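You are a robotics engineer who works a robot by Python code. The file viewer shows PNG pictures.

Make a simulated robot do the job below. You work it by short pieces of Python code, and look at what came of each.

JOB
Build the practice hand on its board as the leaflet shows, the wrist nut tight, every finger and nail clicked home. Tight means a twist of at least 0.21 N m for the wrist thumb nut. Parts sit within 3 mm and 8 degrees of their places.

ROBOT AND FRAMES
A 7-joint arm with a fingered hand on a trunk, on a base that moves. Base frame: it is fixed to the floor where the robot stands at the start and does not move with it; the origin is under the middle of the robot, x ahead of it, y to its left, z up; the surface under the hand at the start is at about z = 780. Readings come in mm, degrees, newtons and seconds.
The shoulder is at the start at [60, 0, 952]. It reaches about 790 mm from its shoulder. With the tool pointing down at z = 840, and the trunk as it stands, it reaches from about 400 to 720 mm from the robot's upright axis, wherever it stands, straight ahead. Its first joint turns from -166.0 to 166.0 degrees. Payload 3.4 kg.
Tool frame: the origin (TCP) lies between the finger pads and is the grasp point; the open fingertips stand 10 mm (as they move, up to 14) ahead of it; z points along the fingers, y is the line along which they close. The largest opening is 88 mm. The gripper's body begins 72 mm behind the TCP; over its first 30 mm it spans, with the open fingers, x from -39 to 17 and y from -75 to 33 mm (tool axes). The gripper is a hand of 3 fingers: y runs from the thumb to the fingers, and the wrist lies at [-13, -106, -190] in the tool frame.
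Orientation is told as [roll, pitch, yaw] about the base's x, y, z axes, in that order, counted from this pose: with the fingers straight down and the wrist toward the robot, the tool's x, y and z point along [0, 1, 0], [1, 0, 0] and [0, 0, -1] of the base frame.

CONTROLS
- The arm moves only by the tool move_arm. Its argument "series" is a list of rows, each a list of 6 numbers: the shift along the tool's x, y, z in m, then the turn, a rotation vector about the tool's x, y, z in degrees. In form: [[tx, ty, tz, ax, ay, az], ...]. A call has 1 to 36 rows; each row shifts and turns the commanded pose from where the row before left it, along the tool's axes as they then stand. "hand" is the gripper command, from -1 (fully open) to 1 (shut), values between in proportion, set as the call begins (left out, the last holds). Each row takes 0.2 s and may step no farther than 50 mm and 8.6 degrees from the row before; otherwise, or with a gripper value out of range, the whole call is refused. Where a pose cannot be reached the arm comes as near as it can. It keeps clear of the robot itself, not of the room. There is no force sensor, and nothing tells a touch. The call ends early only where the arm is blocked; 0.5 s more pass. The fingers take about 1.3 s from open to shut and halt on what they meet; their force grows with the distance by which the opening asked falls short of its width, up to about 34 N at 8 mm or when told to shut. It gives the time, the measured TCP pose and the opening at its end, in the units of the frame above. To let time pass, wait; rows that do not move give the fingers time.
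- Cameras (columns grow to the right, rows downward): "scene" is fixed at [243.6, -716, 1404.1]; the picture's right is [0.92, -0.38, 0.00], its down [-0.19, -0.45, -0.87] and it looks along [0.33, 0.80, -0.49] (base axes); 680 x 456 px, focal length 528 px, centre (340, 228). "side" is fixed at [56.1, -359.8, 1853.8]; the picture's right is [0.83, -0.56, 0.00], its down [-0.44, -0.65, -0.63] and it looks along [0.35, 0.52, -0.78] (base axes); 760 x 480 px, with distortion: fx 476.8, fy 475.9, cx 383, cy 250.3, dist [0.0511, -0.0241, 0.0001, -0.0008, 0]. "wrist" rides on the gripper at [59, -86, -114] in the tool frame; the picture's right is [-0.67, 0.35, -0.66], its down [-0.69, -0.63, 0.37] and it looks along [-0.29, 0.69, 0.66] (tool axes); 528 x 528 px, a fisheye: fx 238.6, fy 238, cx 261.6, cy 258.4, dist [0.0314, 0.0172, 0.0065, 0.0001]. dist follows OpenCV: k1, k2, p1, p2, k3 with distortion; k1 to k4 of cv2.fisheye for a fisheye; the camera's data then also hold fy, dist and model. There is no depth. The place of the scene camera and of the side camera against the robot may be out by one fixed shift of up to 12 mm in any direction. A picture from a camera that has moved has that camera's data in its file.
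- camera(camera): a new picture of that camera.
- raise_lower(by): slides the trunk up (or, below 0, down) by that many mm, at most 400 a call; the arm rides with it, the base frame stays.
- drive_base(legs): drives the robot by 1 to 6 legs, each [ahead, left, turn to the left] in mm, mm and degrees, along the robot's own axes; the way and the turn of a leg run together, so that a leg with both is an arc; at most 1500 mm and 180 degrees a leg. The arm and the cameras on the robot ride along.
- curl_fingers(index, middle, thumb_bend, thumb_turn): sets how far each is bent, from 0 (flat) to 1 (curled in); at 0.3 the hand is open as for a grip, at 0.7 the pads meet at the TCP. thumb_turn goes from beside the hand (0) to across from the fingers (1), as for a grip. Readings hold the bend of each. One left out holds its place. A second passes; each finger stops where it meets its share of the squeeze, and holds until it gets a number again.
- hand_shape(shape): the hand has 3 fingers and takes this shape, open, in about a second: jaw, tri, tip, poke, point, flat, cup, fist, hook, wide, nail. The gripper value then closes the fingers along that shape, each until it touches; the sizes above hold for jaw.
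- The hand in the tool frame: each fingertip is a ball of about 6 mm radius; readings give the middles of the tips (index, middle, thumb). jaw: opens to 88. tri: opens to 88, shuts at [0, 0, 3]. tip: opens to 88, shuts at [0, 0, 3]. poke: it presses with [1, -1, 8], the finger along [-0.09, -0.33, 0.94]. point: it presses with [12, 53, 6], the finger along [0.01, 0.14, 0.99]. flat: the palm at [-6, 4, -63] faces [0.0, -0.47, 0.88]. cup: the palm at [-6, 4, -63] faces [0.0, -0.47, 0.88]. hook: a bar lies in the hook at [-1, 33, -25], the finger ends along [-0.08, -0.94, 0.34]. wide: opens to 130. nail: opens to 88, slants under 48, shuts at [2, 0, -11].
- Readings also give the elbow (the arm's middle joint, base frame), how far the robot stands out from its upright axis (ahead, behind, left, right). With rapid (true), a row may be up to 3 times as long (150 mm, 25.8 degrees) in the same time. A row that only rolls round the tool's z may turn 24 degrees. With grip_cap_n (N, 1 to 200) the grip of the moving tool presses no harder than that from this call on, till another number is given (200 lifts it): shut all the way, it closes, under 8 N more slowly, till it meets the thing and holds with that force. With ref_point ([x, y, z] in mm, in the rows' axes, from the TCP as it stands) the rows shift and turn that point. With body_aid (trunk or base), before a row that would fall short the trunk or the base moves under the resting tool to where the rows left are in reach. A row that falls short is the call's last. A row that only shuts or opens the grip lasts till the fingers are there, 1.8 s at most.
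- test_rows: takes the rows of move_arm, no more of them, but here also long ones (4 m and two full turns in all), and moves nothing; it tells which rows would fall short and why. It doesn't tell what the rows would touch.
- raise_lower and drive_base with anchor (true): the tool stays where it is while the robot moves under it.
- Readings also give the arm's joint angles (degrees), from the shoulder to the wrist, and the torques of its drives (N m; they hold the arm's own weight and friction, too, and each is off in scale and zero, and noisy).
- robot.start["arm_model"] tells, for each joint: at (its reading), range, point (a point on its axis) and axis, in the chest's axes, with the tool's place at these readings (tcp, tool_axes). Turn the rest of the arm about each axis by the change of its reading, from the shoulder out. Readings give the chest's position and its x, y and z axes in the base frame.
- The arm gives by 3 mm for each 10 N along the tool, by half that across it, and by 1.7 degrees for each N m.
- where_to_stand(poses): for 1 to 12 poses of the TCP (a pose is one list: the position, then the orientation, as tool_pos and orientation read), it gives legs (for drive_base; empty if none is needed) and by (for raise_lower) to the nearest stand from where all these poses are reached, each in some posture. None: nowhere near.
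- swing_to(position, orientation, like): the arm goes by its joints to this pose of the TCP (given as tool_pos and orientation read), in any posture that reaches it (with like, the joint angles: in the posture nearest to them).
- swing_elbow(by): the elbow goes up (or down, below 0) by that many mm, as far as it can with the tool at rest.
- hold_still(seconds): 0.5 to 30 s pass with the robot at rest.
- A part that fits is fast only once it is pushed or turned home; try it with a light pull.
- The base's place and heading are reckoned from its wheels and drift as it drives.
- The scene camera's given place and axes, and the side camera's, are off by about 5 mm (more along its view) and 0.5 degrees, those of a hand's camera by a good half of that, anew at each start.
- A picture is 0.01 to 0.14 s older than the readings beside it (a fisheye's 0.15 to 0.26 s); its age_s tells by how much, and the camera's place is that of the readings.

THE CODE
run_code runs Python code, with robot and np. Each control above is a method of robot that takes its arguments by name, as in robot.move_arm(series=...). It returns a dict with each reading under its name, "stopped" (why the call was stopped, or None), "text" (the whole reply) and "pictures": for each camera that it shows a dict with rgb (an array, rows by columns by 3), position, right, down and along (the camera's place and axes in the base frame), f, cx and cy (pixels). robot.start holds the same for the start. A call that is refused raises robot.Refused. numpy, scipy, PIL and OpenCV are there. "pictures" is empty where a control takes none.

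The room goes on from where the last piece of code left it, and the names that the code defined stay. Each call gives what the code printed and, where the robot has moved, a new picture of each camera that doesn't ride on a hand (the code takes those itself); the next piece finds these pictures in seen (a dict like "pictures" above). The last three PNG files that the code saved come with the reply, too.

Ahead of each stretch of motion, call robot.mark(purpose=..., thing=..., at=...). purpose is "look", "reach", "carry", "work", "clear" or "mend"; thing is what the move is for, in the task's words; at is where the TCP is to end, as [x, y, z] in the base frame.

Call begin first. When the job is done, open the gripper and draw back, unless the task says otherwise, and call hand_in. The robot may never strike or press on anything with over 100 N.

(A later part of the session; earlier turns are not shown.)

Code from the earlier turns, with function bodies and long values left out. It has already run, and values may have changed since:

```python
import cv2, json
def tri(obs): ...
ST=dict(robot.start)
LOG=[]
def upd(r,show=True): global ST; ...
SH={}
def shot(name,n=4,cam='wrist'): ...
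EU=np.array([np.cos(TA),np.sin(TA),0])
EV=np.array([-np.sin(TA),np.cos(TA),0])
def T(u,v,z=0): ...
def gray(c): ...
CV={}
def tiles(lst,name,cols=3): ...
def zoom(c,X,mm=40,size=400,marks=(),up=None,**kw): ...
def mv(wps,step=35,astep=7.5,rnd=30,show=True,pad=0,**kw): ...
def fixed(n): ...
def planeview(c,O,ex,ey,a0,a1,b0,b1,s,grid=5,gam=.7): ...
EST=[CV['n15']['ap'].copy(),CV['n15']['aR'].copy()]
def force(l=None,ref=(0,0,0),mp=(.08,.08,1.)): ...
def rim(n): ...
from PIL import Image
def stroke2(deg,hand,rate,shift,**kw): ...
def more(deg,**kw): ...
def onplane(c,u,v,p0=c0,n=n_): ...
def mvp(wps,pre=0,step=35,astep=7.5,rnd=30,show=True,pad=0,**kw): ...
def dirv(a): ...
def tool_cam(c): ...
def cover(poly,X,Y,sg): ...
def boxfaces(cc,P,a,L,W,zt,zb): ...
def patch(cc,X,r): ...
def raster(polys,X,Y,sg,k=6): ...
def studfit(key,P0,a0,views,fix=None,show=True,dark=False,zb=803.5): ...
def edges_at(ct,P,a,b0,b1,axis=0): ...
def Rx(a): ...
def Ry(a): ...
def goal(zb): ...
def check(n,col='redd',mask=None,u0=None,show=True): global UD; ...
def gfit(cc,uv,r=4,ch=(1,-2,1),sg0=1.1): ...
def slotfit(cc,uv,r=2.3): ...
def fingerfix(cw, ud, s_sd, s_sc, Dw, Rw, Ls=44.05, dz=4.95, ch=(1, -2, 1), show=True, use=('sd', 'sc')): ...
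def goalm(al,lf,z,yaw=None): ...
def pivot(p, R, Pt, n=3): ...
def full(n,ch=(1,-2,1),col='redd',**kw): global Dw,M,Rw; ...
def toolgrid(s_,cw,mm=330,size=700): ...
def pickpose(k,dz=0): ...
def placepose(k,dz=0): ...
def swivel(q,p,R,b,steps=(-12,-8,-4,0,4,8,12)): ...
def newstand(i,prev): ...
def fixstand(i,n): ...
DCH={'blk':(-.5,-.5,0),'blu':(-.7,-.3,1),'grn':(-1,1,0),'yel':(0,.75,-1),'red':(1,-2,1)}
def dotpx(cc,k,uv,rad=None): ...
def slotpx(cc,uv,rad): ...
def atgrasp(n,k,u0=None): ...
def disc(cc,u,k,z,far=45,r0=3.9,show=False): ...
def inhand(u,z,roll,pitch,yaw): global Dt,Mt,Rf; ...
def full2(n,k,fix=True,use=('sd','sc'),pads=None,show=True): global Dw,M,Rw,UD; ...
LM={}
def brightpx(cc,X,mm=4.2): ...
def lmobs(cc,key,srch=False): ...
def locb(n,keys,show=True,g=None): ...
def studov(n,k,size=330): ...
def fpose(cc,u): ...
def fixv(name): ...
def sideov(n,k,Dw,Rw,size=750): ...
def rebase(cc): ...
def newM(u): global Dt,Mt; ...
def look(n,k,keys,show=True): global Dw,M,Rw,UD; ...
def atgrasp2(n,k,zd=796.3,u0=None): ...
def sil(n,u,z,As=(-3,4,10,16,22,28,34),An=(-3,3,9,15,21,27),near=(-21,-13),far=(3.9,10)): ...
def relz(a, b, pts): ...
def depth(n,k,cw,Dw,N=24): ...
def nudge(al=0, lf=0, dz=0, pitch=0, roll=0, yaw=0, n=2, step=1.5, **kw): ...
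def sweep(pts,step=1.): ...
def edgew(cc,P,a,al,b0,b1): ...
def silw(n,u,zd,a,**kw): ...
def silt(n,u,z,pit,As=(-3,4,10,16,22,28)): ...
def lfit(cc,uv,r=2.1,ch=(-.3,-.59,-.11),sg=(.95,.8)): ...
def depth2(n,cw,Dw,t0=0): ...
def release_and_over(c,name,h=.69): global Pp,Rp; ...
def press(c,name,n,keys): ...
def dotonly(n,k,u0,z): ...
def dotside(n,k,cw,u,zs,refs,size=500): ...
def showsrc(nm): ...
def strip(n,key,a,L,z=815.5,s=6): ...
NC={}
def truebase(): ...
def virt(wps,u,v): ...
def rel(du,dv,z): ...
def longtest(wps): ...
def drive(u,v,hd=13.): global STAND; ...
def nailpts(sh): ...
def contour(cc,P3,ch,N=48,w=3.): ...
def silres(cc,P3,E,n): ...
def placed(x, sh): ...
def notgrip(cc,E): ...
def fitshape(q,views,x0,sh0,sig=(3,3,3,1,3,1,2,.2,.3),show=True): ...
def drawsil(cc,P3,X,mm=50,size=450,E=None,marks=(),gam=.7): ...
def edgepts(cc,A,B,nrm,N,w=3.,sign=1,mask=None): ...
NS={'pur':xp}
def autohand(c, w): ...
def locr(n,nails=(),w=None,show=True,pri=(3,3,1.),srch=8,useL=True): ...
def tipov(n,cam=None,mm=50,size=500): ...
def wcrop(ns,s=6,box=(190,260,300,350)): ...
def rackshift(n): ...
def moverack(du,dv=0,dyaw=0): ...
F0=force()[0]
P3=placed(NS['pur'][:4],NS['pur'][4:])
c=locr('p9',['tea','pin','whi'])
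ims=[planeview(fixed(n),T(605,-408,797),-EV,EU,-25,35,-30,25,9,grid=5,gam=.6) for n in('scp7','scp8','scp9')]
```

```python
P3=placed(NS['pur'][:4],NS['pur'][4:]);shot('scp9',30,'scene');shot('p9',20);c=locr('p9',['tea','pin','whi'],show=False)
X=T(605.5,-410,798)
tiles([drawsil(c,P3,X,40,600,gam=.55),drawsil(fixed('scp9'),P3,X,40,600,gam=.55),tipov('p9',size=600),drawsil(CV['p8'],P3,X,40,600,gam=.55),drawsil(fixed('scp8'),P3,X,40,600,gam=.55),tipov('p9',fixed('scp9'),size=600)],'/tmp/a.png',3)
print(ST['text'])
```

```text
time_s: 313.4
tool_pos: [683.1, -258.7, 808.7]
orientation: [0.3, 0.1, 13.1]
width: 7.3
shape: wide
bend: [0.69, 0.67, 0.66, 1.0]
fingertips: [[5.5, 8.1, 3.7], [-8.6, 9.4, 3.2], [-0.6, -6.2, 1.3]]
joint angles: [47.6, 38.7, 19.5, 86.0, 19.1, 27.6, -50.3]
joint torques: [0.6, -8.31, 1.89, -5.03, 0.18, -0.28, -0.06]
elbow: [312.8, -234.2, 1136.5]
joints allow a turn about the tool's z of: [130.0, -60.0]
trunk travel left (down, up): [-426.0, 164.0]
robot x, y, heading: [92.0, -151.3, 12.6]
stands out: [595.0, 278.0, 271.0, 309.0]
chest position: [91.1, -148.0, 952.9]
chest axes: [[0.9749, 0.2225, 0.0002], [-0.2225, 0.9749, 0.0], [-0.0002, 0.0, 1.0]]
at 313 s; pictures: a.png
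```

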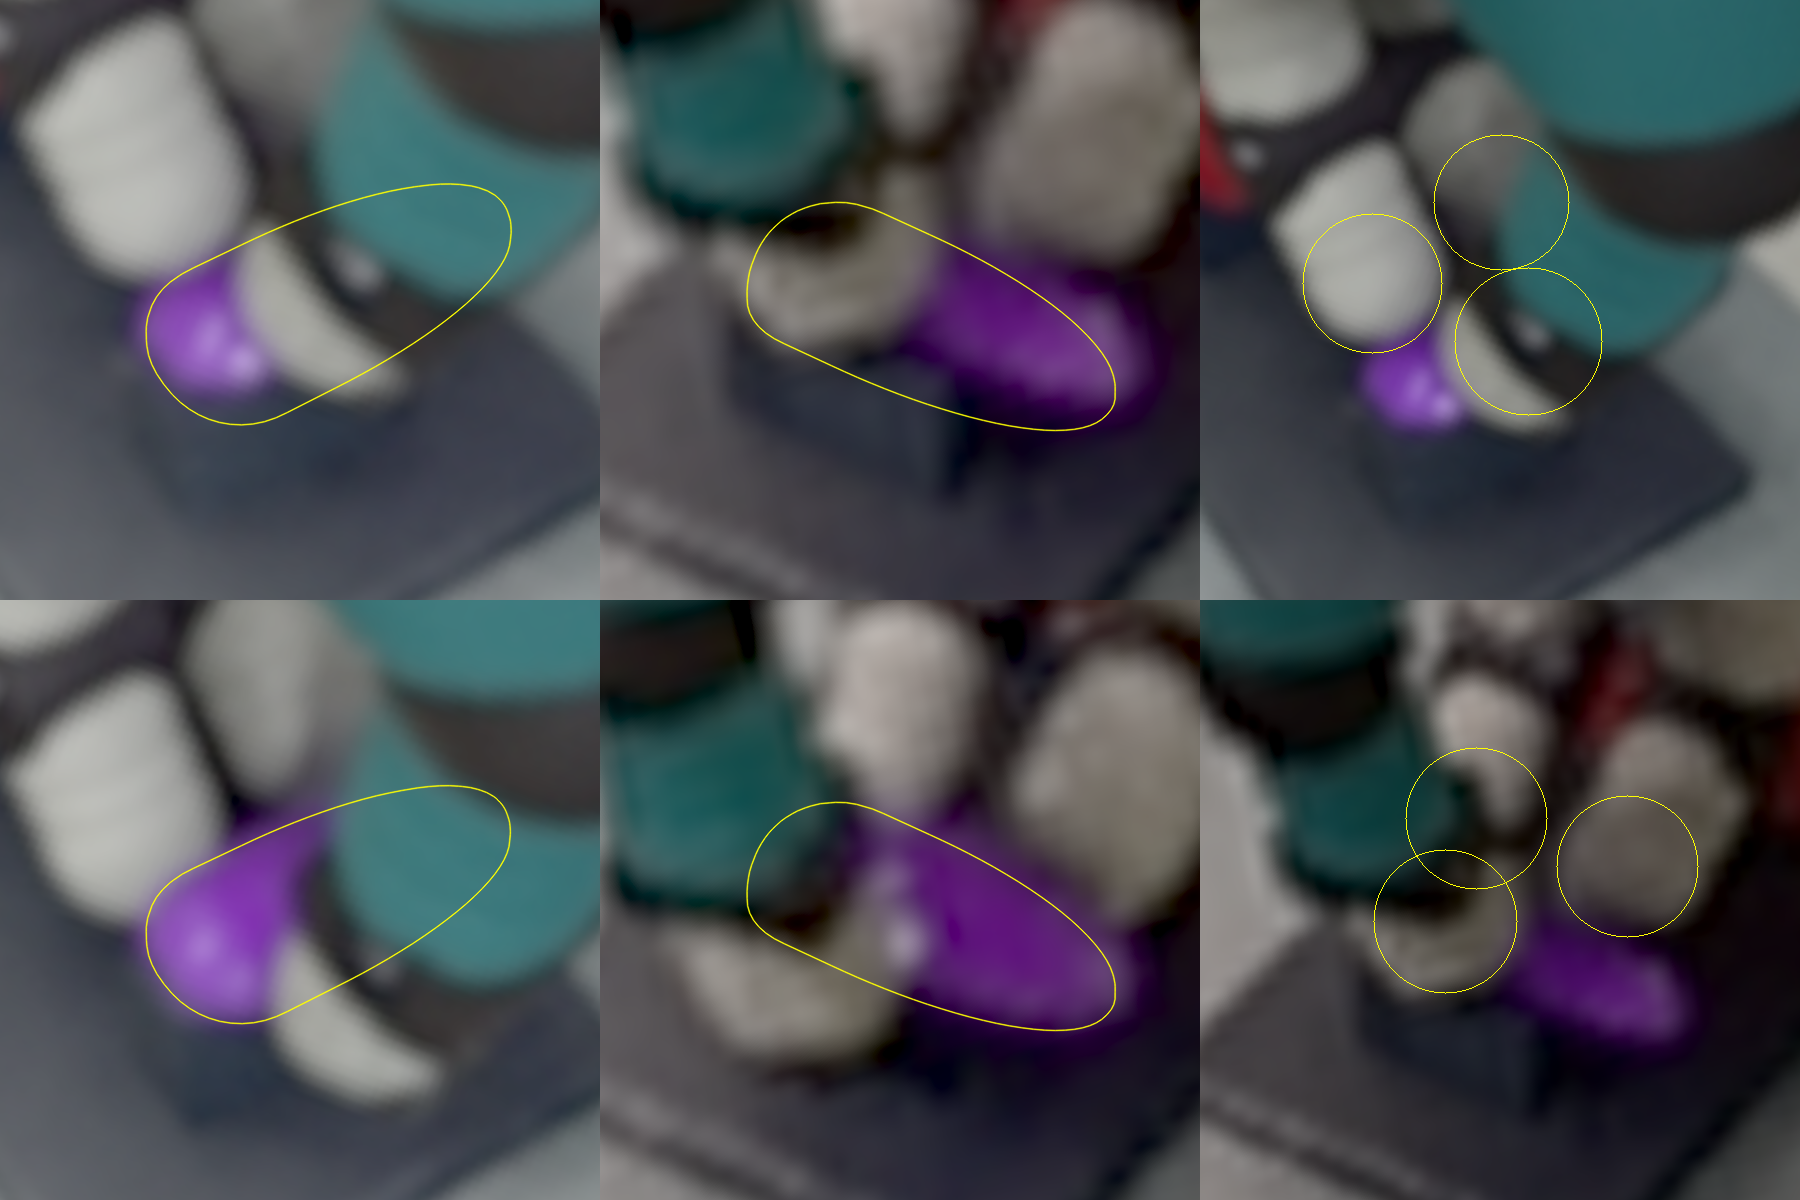

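```python
robot.mark(purpose='mend',thing='purple nail',at=[float(v) for v in T(605.5,-408.6,826)])
rebase(c)
mv([(EST[0]-[0,0,3.5],EST[1])],step=2.5)
mvp([(EST[0]+[0,0,2],EST[1]),(EST[0]+[0,0,21],EST[1])],pre=2,step=11,rnd=0,hand=.68)
shot('p10',10);shot('scp10',20,'scene');rackshift('scp10');c=locr('p10',['red','tea','pin','whi'])
X=T(605.5,-410,798)
tiles([drawsil(c,P3,X,50,600,gam=.55),drawsil(fixed('scp10'),P3,X,50,600,gam=.55)],'/tmp/a.png',2)
```

```text
t 314.3 pos [682.8, -260.3, 806.8] ori [0.2, 0.0, 13.1] w 4.1 stop None 
  q [47.8, 38.8, 19.7, 86.3, 19.2, 27.1, -50.7] base [92.0, -151.3, 12.6] trunk [-426.0, 164.0]
t 316.6 pos [683.4, -260.7, 824.7] ori [0.3, 0.1, 13.1] w 21.1 stop None 
  q [47.3, 36.7, 19.0, 85.4, 18.8, 29.8, -49.1] base [92.0, -151.3, 12.6] trunk [-426.0, 164.0]
scp10 near 590.3172883310974 right [   3.67 -429.36]
p10 d [ 0.98 -1.02 -0.25 -0.18  0.03  0.18] sd [0.08 0.1  0.18] {'L': (22, 0.9), 'left': (40, 0.2), 'near': (12, 0.2), 'red': (5, 0.6), 'tea': (9, 0.7), 'pin': (19, 0.4), 'whi': (30, 0.4)} 
  at uv [ 604.48 -409.26  824.84] [ 0.14  0.18 13.24]
at 317 s; pictures: scene, side, a.png
```

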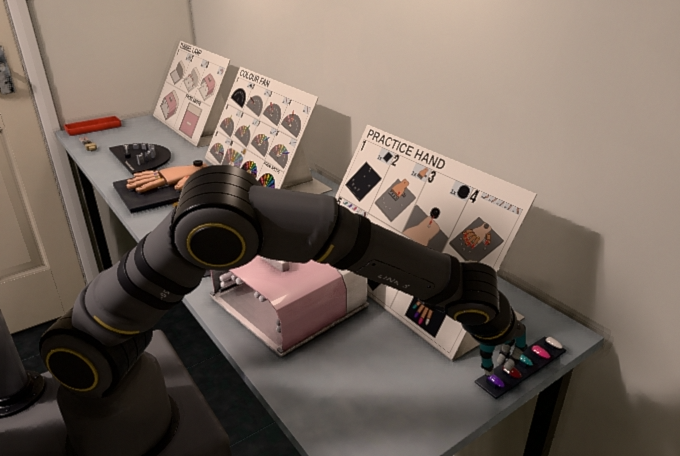

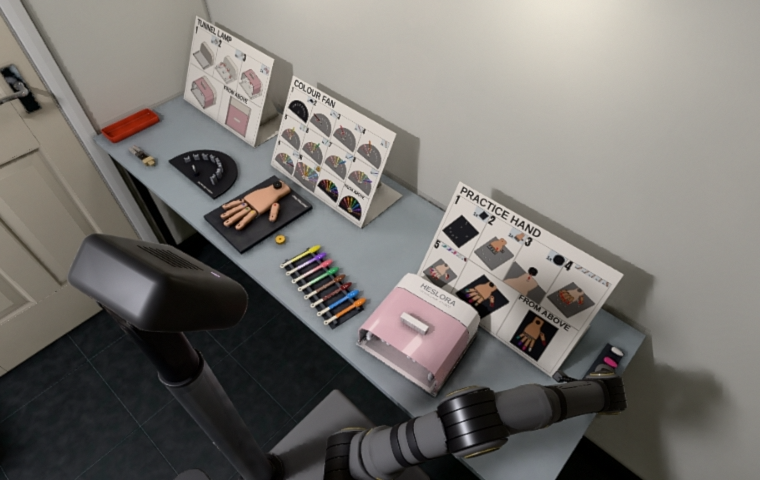

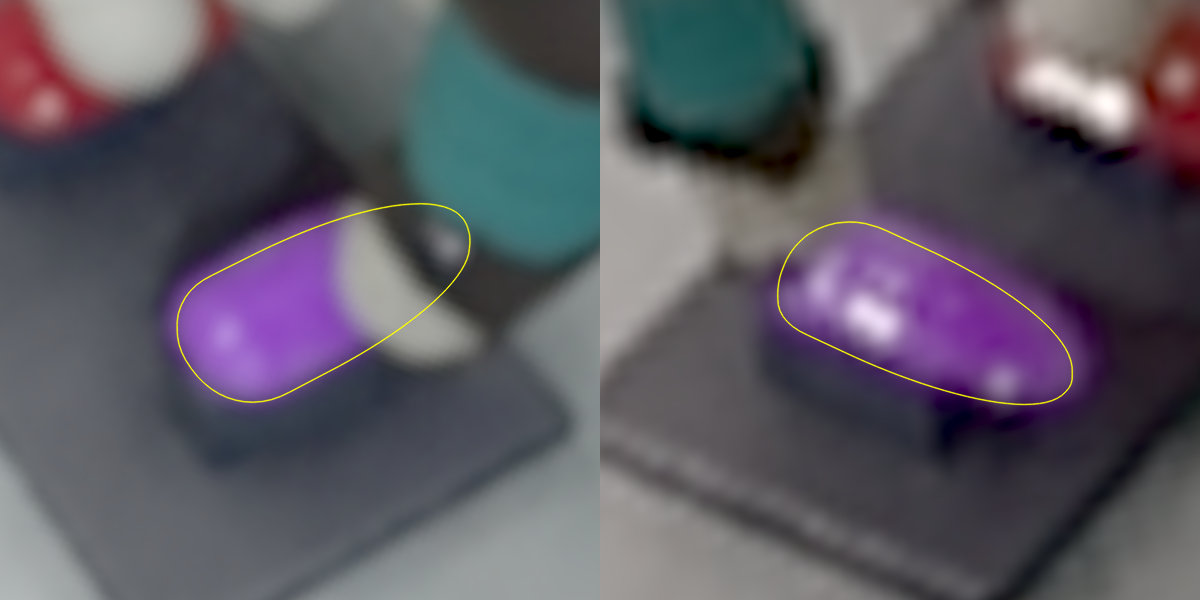

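```python
robot.mark(purpose='reach',thing='purple nail',at=[float(v) for v in T(605.5,-408.6,800)])
rebase(c)
upd(robot.hand_shape(shape='nail'));print(ST['fingertips'],ST['bend'])
mvp([(EST[0],EST[1])],hand=.48,grip_cap_n=5);print(ST['fingertips'],ST['bend'])
shot('p11',20);shot('scp11',30,'scene');c=locr('p11',['pin','whi'])
tiles([tipov('p11',mm=70,size=800),tipov('p11',fixed('scp11'),mm=70,size=800)],'/tmp/a.png',2)
X=c['ap']+c['aR']@[0,0,-5]
tiles([zoom(c,X,80,800,gam=.6,sharp=.8)['im'],zoom(fixed('scp11'),X,80,800,gam=.6,sharp=.3)['im']],'/tmp/b.png',2)
```

```text
t 317.5 pos [683.4, -260.6, 824.9] ori [0.3, 0.1, 13.1] w 82.7 stop None 
  q [47.3, 36.7, 19.0, 85.4, 18.8, 29.9, -49.1] base [92.0, -151.3, 12.6] trunk [-426.0, 164.0]
[[0.1, 50.0, 1.5], [-7.0, -3.6, -37.2], [-0.4, -49.3, 0.6]] [0.3, 0.91, 0.34, 0.98]
t 319.5 pos [683.4, -260.6, 824.9] ori [0.3, 0.1, 13.1] w 23.5 stop None 
  q [47.3, 36.7, 19.0, 85.4, 18.8, 29.9, -49.1] base [92.0, -151.3, 12.6] trunk [-426.0, 164.0]
[[2.6, 17.0, -10.8], [-7.0, -3.2, -38.7], [2.0, -18.7, -11.5]] [0.71, 0.93, 0.5, 1.0]
p11 d [ 0.91 -0.99  1.17 -0.16  0.04  0.2 ] sd [0.08 0.1  0.19] {'L': (22, 0.9), 'left': (40, 0.3), 'near': (12, 0.1), 'pin': (20, 0.3), 'whi': (30, 0.4)} 
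  at uv [ 604.48 -409.1   826.39] [ 0.18  0.19 13.26]
at 320 s; pictures: scene, side, a.png, b.png
```

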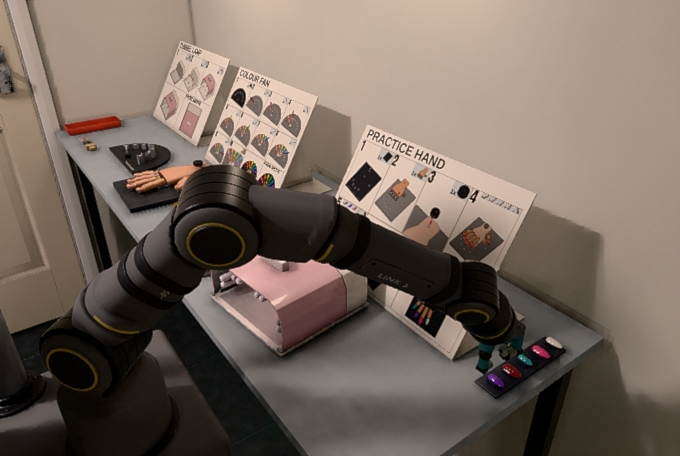

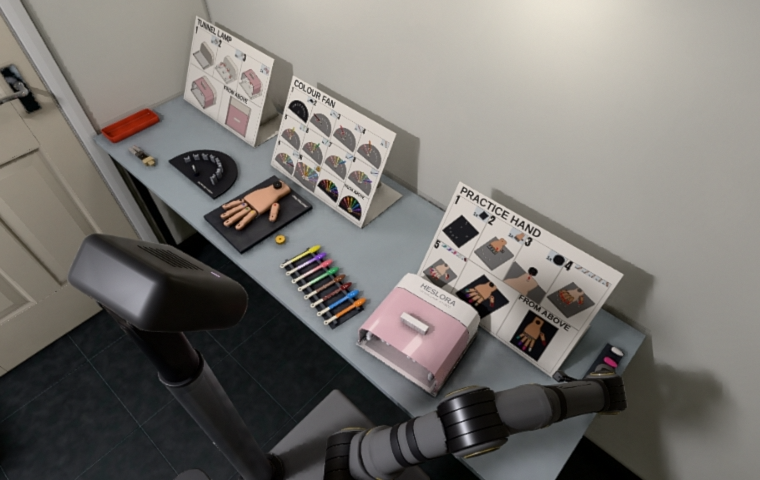

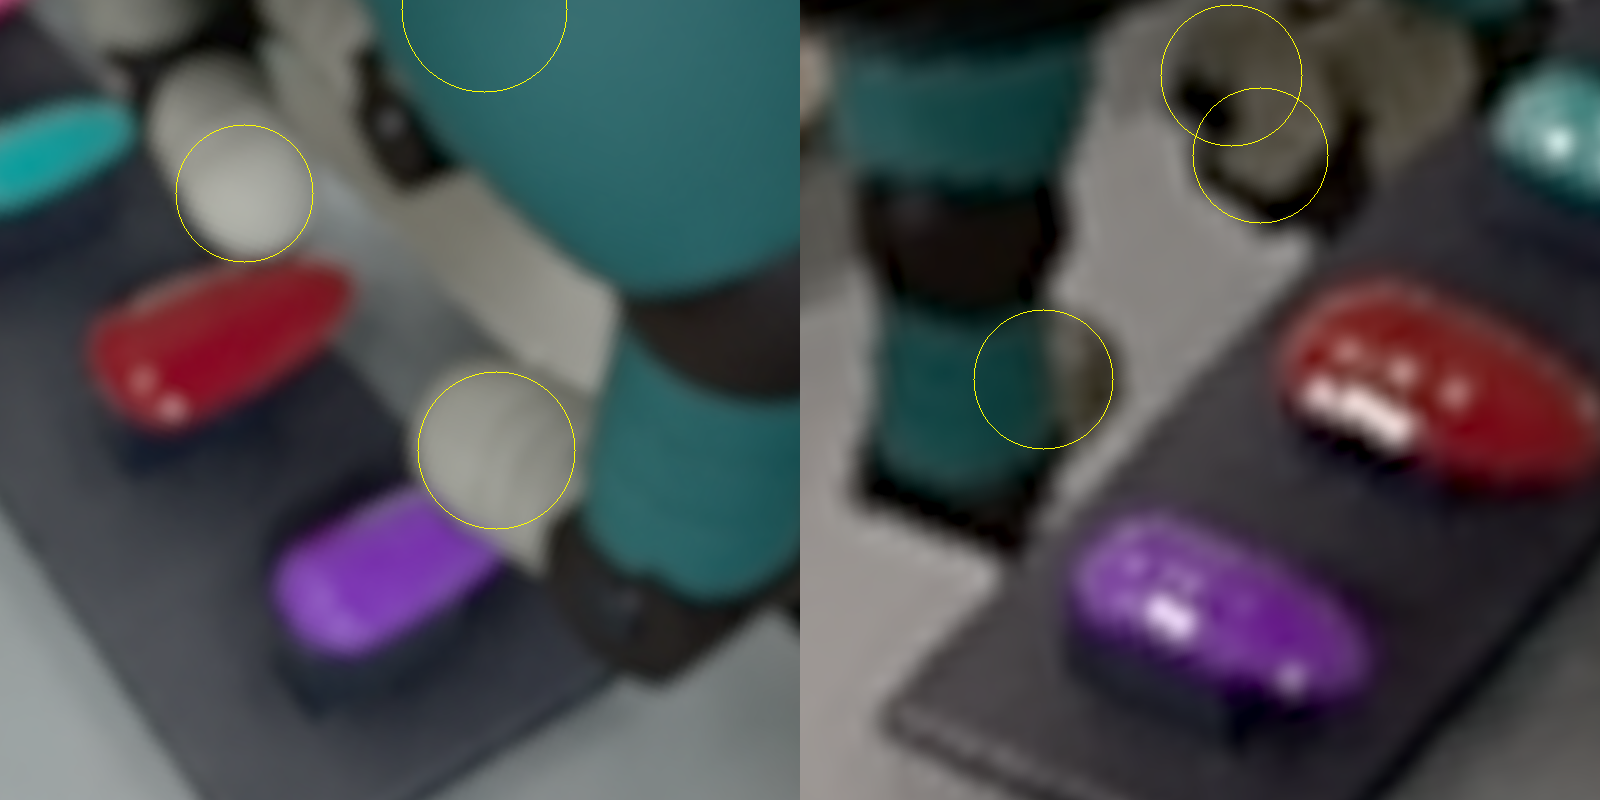

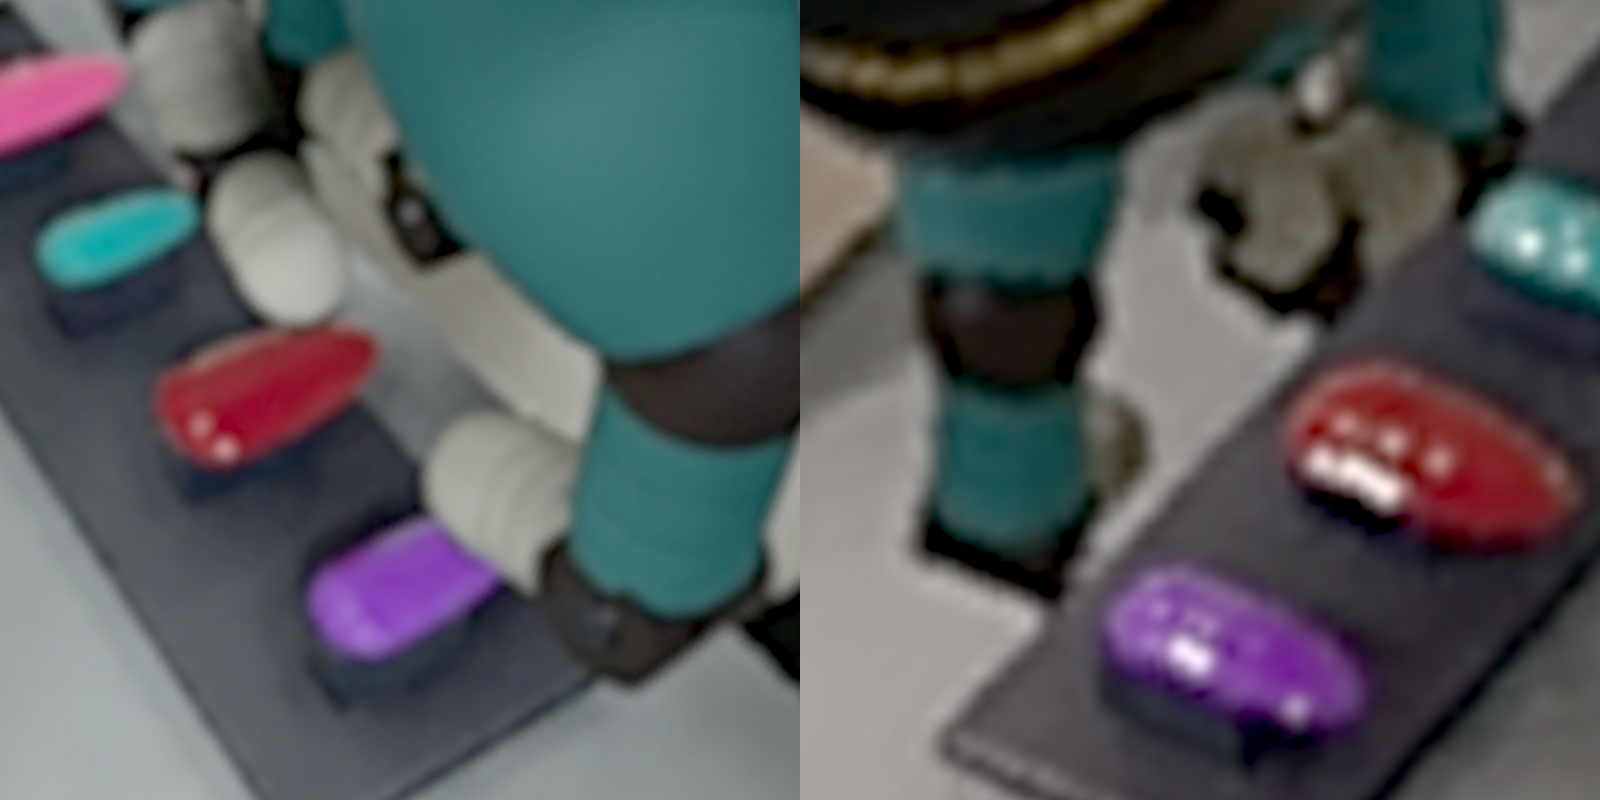

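```python
c=CV['p11'];s11=fixed('scp11');X=c['ap']+c['aR']@[-2,0,3]
vw_=zoom(c,X,70,800);vs_=zoom(s11,X,70,800)
tool=lambda P:c['aR'].T@(P-c['ap'])
for nm,a,b in(('thumb link end',(710,575),(150,470)),('thumb knuckle low',(655,680),(110,540)),('thumb ball',(490,440),(255,375)),('index ball',(248,200),(462,140))):
    P,e=tri([(vw_,*a),(vs_,*b)]);print(nm,tool(P),e)
ex,ey,ez=c['aR'].T
O=c['ap']+2.3*ex
ims=[planeview(k_,O,ey,-ez,-55,55,-10,60,7,grid=5,gam=.55) for k_ in(c,s11)]
Image.fromarray(np.hstack(ims)).save('/tmp/a.png')
Xi=c['ap']+c['aR']@[2.6,17,-10.8]
tiles([zoom(c,Xi,36,700,gam=.45,sharp=1.2)['im'],zoom(s11,Xi,36,700,gam=.45)['im']],'/tmp/b.png',2)
```

```text
thumb link end [ -1.05 -38.4  -16.96] [0.71, 0.71]
thumb knuckle low [  2.78 -38.83  -7.55] [0.57, 0.57]
thumb ball [  1.65 -17.44 -11.26] [0.01, 0.01]
index ball [  2.78  16.74 -11.56] [0.94, 0.94]
at 320 s; pictures: a.png, b.png
```

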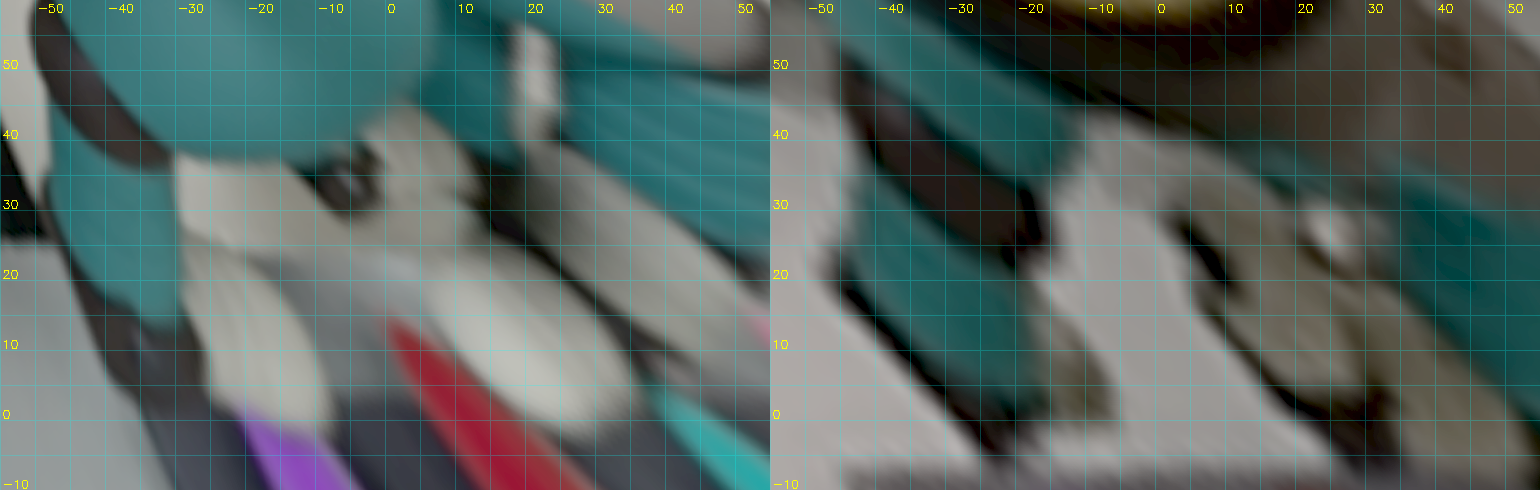

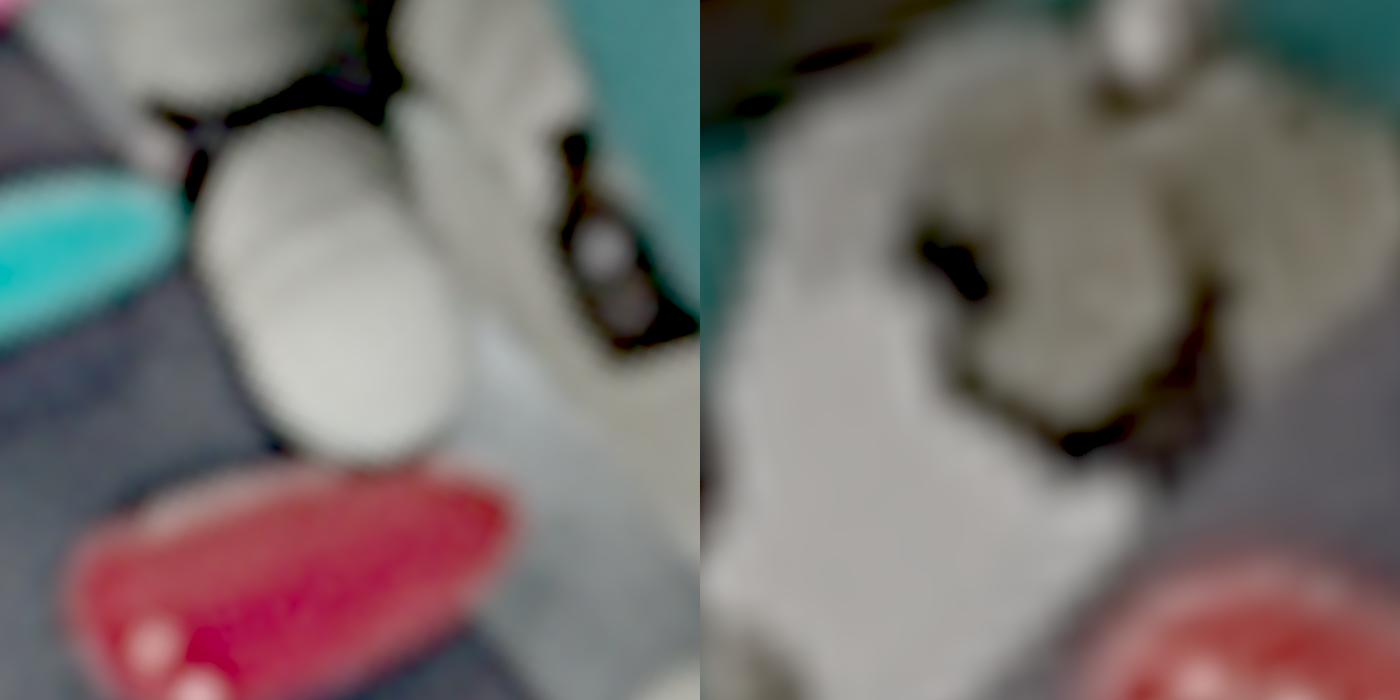

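```python
tc=tool_cam(SH['k1'])
def tof(n):
    i=[j for j,l in enumerate(LOG) if np.allclose(l['tool_pos'],SH[n]['tp']) and np.allclose(l['fingertips'],SH[n]['tips'])];return [LOG[j]['time_s'] for j in i][:2],LOG[i[0]]['width'] if i else None
for pre,kk,u0 in(('y','yel',(210,257.5)),('g','grn',None),('r','blu',None)):
    for j in range(0,8):
        n=pre+str(j)
        if n not in SH: continue
        cc=tool_cam(SH[n]);im=cc['rgb'].astype(float)@np.array(DCH[kk],float);sub=cv2.GaussianBlur(im,(0,0),2)[235:285,190:235];i_,j_=np.unravel_index(sub.argmax(),sub.shape)
        try: u=disc(cc,(190+j_,235+i_),kk,-3.7)
        except Exception as e: u=None
        print(n,tof(n),u,SH[n]['tp'])
```

```text
y0 ([267.2], 38.2) [206.03 259.79] [504.9 363.5 794.7]
y1 ([268.4], 15.4) [211.42 257.71] [505.  365.8 793.1]
y2 ([272.0], 15.5) [209.96 258.38] [245.1 649.4 840.3]
y3 ([273.4], 15.5) [209.83 258.27] [246.2 648.6 826.6]
y4 ([274.6], 15.8) [212.86 256.93] [247.  646.7 821.2]
y5 ([275.9], 15.7) [210.33 257.55] [247.  647.  825.2]
y6 ([277.7], 15.4) [209.68 257.81] [246.9 646.  818.6]
y7 ([281.3], 0.0) [201.05 233.97] [279.2 657.  835.4]
g0 ([244.3], 37.3) [236.67 283.21] [706.1 367.6 836.6]
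g1 ([246.1], 37.3) [203.44 263.14] [708.4 390.6 793.5]
g2 ([247.5], 13.7) [201.7  262.86] [709.  388.7 795.2]
g3 ([252.6], 12.3) [196.9  266.53] [230.9 679.  833. ]
g4 ([254.5], 12.3) [196.81 266.5 ] [236.  671.5 831.6]
g5 ([255.8], 12.3) [196.77 266.49] [235.5 670.5 827.9]
g6 ([257.0], 10.2) [197.6  265.71] [235.3 670.3 825.2]
g7 ([257.9], 11.2) [197.21 265.99] [234.8 670.6 822.4]
r0 ([215.8], 36.5) [201.02 255.65] [489.8 299.7 795.3]
r1 ([217.3], 12.2) [201.98 253.43] [487.5 300.7 792.8]
r2 ([221.1], 12.5) [198.89 254.87] [228.4 704.  842.1]
r3 ([223.1], 12.5) [198.89 254.87] [228.1 701.1 828.6]
r4 ([224.4], 12.5) [200.12 254.32] [228.9 698.2 823.9]
r5 ([225.3], 12.5) [201.9  253.54] [229.4 700.1 822.1]
r6 ([226.5], 12.1) [203.42 253.97] [229.9 699.2 823.9]
r7 ([230.0], 12.0) [204.67 253.54] [229.6 699.6 822. ]
at 320 s; pictures: none, as the robot has not moved
```

```python
def bgshift(a,b,box=(20,60,200,240)):
    A=gray(SH[a])[box[1]:box[3],box[0]:box[2]];B=gray(SH[b])[box[1]:box[3],box[0]:box[2]];W=np.eye(2,3,dtype=np.float32)
    _,W=cv2.findTransformECC(A,B,W,cv2.MOTION_TRANSLATION,(3,100,1e-6),None,3);return W[:,2]
for a,b in(('p10','p11'),('p2','p3'),('p7','p8')): print(a,b,bgshift(a,b),SH[a]['age_s'],SH[b]['age_s'],SH[a]['tp'],SH[b]['tp'],SH[a]['position'],SH[b]['position'])
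print([ (l['time_s'],l['tool_pos']) for l in LOG[-18:]])
```

```text
p10 p11 [-0.24  1.46] 0.181 0.176 [ 683.4 -260.7  824.7] [ 683.4 -260.6  824.9] [ 586.2 -223.   940.2] [ 586.3 -222.9  940.3]
p2 p3 [ 0.8  -0.71] 0.183 0.18 [ 679.4 -259.9  800.1] [ 679.3 -259.8  799.6] [ 583.5 -222.6  914.6] [ 583.6 -222.5  914.3]
p7 p8 [-0.88  0.61] 0.192 0.19 [ 682.1 -260.5  803. ] [ 683.2 -259.2  801.6] [ 586.8 -222.2  916.4] [ 586.7 -222.8  918. ]
[(293.5, [440.3, 548.2, 967.2]), (297.0, [553.6, -44.4, 965.5]), (299.2, [662.5, -263.2, 887.4]), (300.6, [681.5, -261.1, 826.7]), (301.8, [679.4, -259.9, 800.1]), (303.4, [679.3, -259.8, 799.6]), (304.5, [680.8, -259.7, 805.5]), (305.4, [679.6, -260.6, 800.6]), (307.3, [679.3, -259.8, 802.4]), (307.8, [681.8, -260.0, 803.0]), (309.0, [682.3, -259.4, 804.8]), (311.0, [682.1, -260.5, 803.0]), (312.1, [683.2, -259.2, 801.6]), (313.4, [683.1, -258.7, 808.7]), (314.3, [682.8, -260.3, 806.8]), (316.6, [683.4, -260.7, 824.7]), (317.5, [683.4, -260.6, 824.9]), (319.5, [683.4, -260.6, 824.9])]
at 320 s; pictures: none, as the robot has not moved
```

```python
rebase(CV['p11'])
robot.mark(purpose='reach',thing='purple nail',at=[float(v) for v in T(605.5,-408.8,801.3)])
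upd(robot.hand_shape(shape='jaw'))
mvp([(T(605.4,-408.9,812),13.4),(T(605.4,-408.9,801.4),13.4)],pre=3,step=9,rnd=0,hand=.55,grip_cap_n=200,pad=1)
shot('p12',12);shot('scp12',20,'scene');rackshift('scp12');c=locr('p12',['tea','pin','whi']);print(ST['fingertips'],ST['bend'])
X=T(605.5,-410,798)
tiles([drawsil(c,P3,X,50,500,gam=.55),drawsil(fixed('scp12'),P3,X,50,500,gam=.55),tipov('p12'),tipov('p12',fixed('scp12'))],'/tmp/a.png',4)
```

```text
t 320.4 pos [683.4, -260.6, 824.9] ori [0.3, 0.1, 13.1] w 80.2 stop None 
  q [47.3, 36.7, 19.0, 85.4, 18.8, 29.9, -49.1] base [92.0, -151.3, 12.6] trunk [-426.0, 164.0]
t 323.3 pos [684.5, -259.3, 800.4] ori [0.3, 0.1, 13.1] w 19.4 stop None 
  q [47.7, 39.6, 19.7, 86.0, 19.2, 26.7, -50.8] base [92.0, -151.3, 12.6] trunk [-426.0, 164.0]
scp12 near 590.2866247581952 right [   3.5  -429.47]
p12 d [-0.02 -1.22  0.79 -0.14  0.1   0.14] sd [0.12 0.08 0.21] {'L': (10, 1.2), 'left': (40, 0.2), 'near': (7, 0.2), 'tea': (9, 0.7), 'pin': (17, 0.3), 'whi': (30, 0.3)} 
  at uv [ 605.54 -408.86  801.66] [ 0.18  0.22 13.23]
[[5.6, 16.1, 4.3], [-9.0, 16.2, 3.4], [0.0, -16.3, 3.3]] [0.61, 0.61, 0.61, 1.0]
at 324 s; pictures: scene, side, a.png
```

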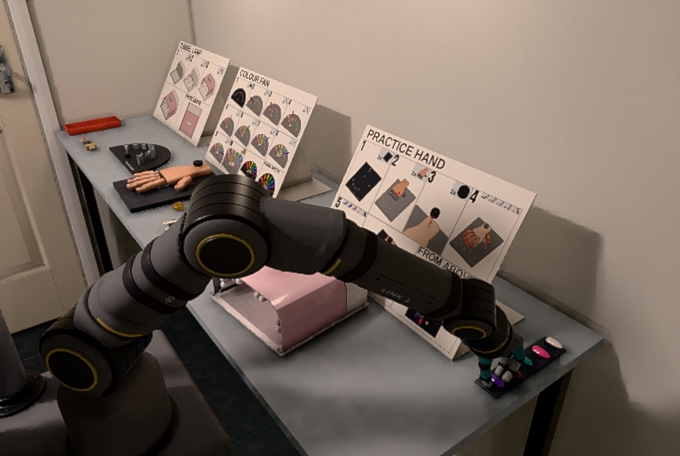

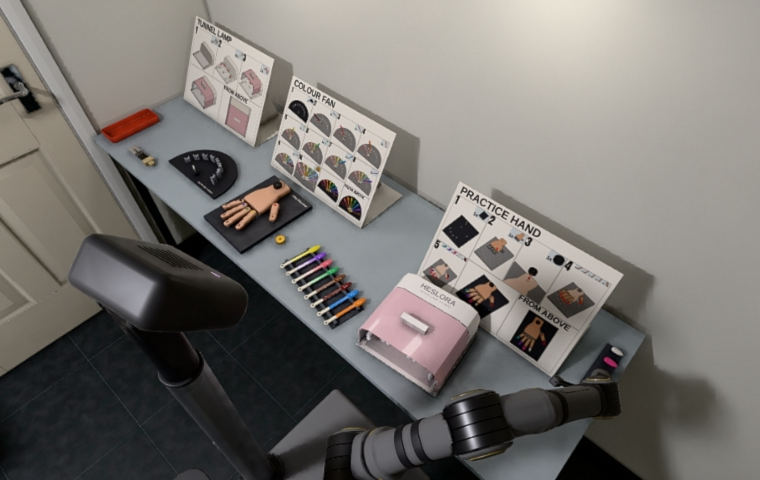

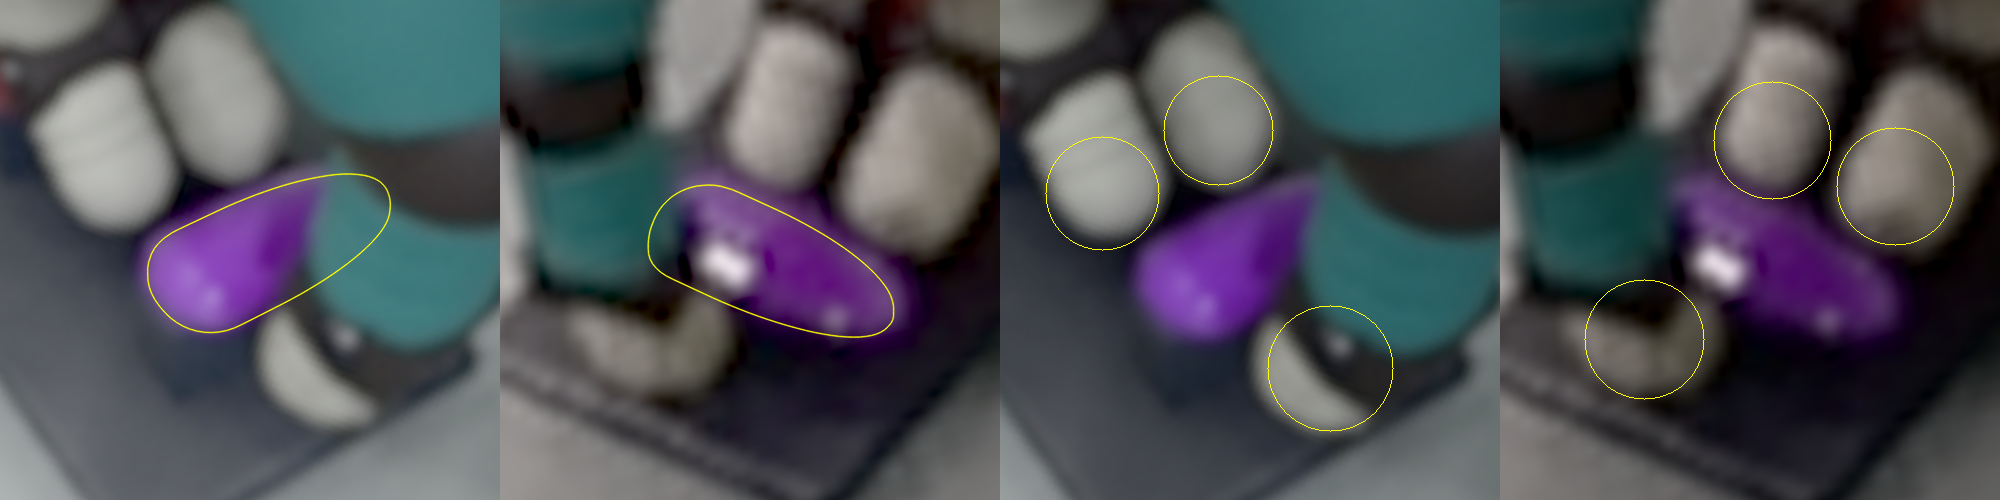

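```python
rebase(c);F0=force()[0]
mvp([(EST[0]+[0,0,-.3],EST[1])],hand=.84,grip_cap_n=4,pad=1)
shot('p13',12);shot('scp13',20,'scene');rackshift('scp13');c=locr('p13',['tea','pin','whi']);print(ST['fingertips'],ST['bend'],(force()[0]-F0)[:3])
tiles([drawsil(c,P3,X,50,500,gam=.55),drawsil(fixed('scp13'),P3,X,50,500,gam=.55),tipov('p13'),tipov('p13',fixed('scp13'))],'/tmp/a.png',4)
Image.fromarray(wcrop(['p3','p13','p8'],7,(205,265,285,345))).save('/tmp/b.png')
```

```text
t 324.5 pos [684.3, -259.4, 800.2] ori [0.3, 0.1, 13.1] w 11.4 stop None 
  q [47.7, 39.6, 19.7, 86.1, 19.2, 26.7, -50.8] base [92.0, -151.3, 12.6] trunk [-426.0, 164.0]
scp13 near 590.752508770082 right [   5.77 -429.67]
p13 d [-0.26 -1.37  0.48 -0.04  0.05  0.15] sd [0.12 0.08 0.21] {'L': (10, 1.4), 'left': (40, 0.2), 'near': (7, 0.3), 'tea': (9, 0.8), 'pin': (17, 0.3), 'whi': (30, 0.4)} 
  at uv [ 605.09 -408.95  801.18] [ 0.28  0.17 13.25]
[[5.6, 10.9, 3.1], [-9.2, 8.8, 3.5], [-0.1, -10.7, 1.5]] [0.67, 0.66, 0.65, 1.0] [-0.31  0.15  1.05]
at 325 s; pictures: scene, side, a.png, b.png
```

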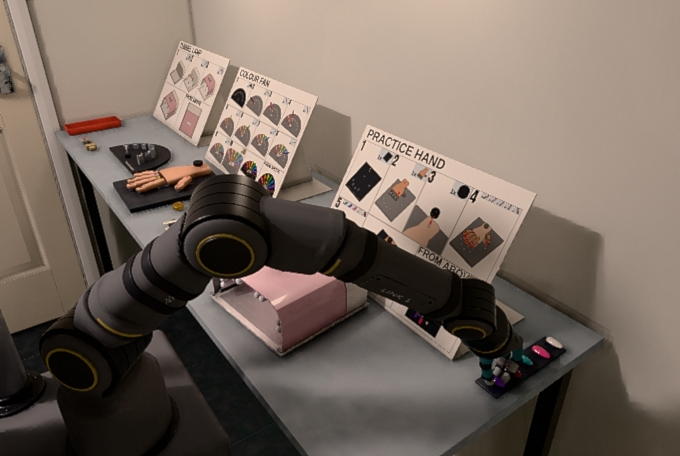

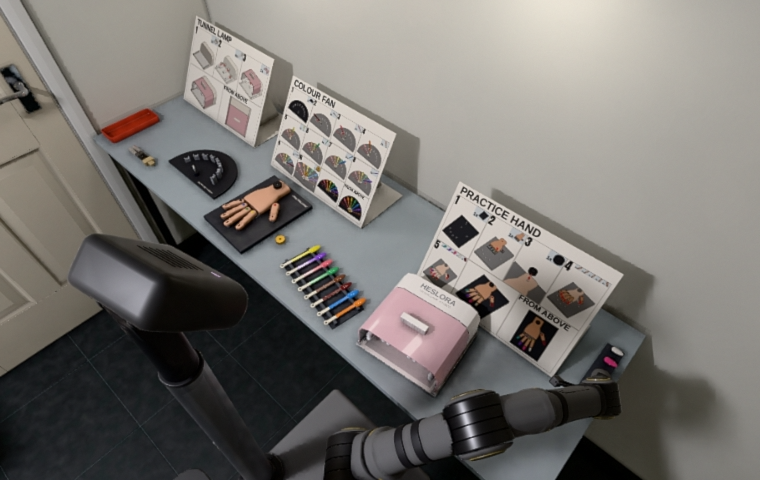

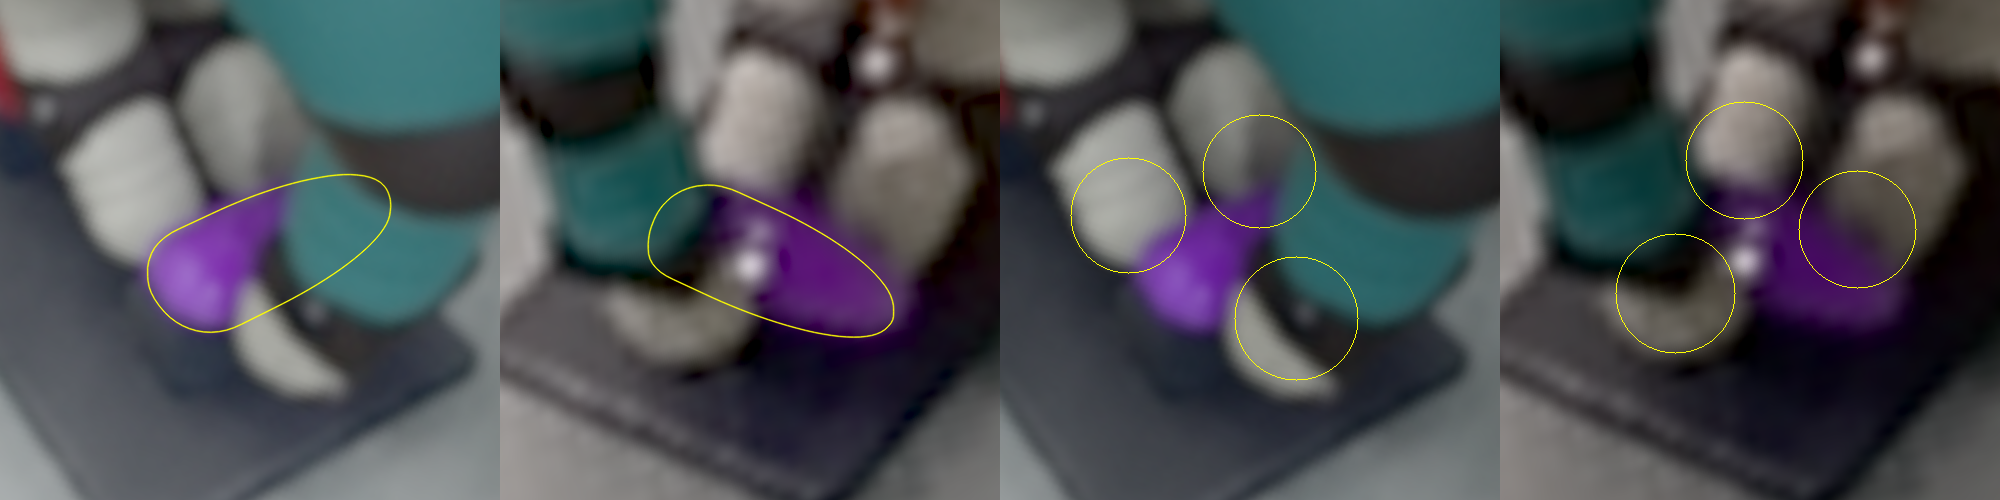

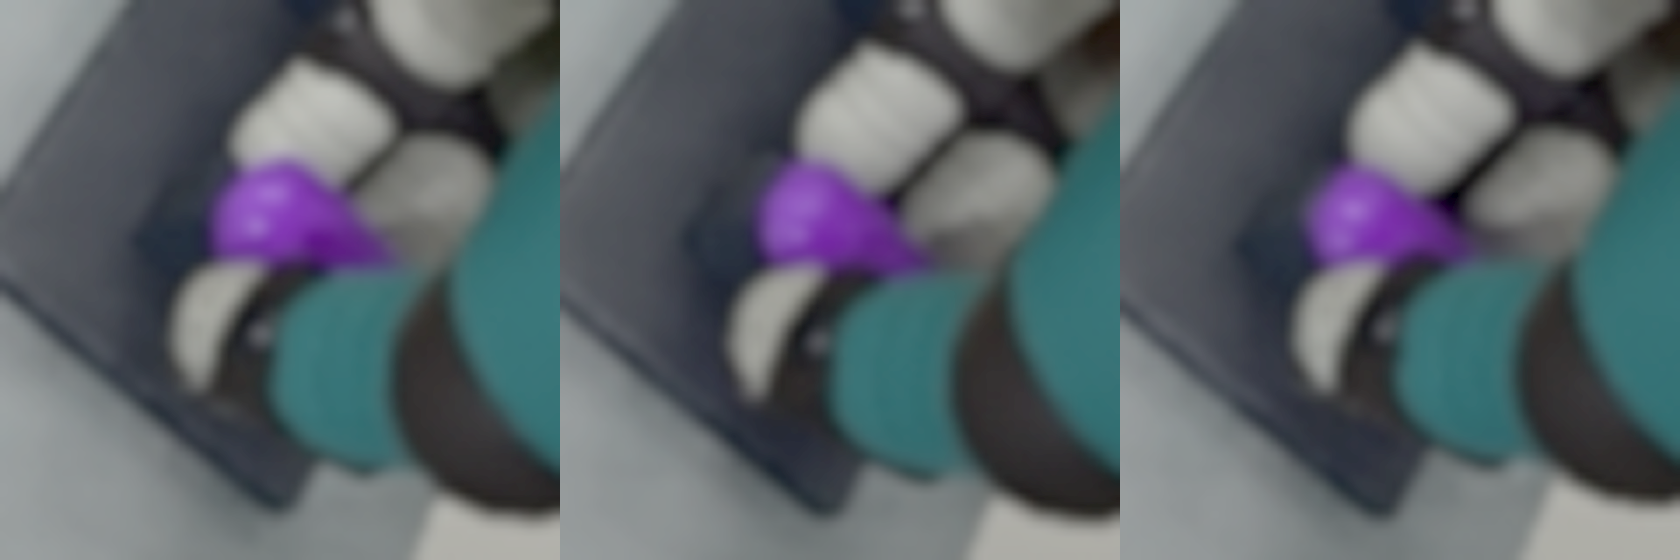

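```python
moverack(.45,-.1,.05);P3=placed(NS['pur'][:4],NS['pur'][4:]);c=locr('p13',['tea','pin','whi'])
robot.mark(purpose='carry',thing='purple nail',at=[float(v) for v in LM['sblu'][1]+[0,0,6]])
mv([(EST[0]+[0,0,6.5],EST[1])],step=3.3,pad=1)
shot('p14',12);shot('scp14',20,'scene');rackshift('scp14');print(ST['fingertips']);c=locr('p14',['tea','pin','whi'])
ims=[planeview(fixed(n),T(605,-408,797),-EV,EU,-25,35,-30,25,9,grid=5,gam=.6) for n in('scp12','scp13','scp14')]
Image.fromarray(np.hstack(ims)).save('/tmp/a.png')
Image.fromarray(wcrop(['p13','p14'],9,(195,265,285,345))).save('/tmp/b.png')
```

```text
p13 d [ 0.08 -1.33  0.64 -0.14  0.06  0.2 ] sd [0.12 0.08 0.21] {'L': (10, 1.2), 'left': (40, 0.2), 'near': (7, 0.2), 'tea': (9, 0.8), 'pin': (17, 0.3), 'whi': (30, 0.4)} 
  at uv [ 605.44 -408.99  801.34] [ 0.18  0.21 13.3 ]
t 325.8 pos [684.7, -260.1, 806.7] ori [0.3, 0.1, 13.1] w 9.2 stop None 
  q [47.5, 39.0, 19.5, 85.8, 19.0, 27.5, -50.3] base [92.1, -151.3, 12.6] trunk [-426.0, 164.0]
scp14 near 590.9201625096808 right [   4.24 -429.53]
[[5.3, 8.6, 2.2], [-9.0, 7.8, 2.9], [0.0, -8.1, 1.1]]
p14 d [ 0.32 -0.96  0.77 -0.11  0.13  0.24] sd [0.11 0.09 0.21] {'L': (12, 1.2), 'left': (40, 0.3), 'near': (11, 0.2), 'tea': (9, 0.7), 'pin': (18, 0.4), 'whi': (28, 0.3)} 
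  at uv [ 605.65 -409.36  807.45] [ 0.26  0.22 13.25]
at 326 s; pictures: scene, side, a.png, b.png
```

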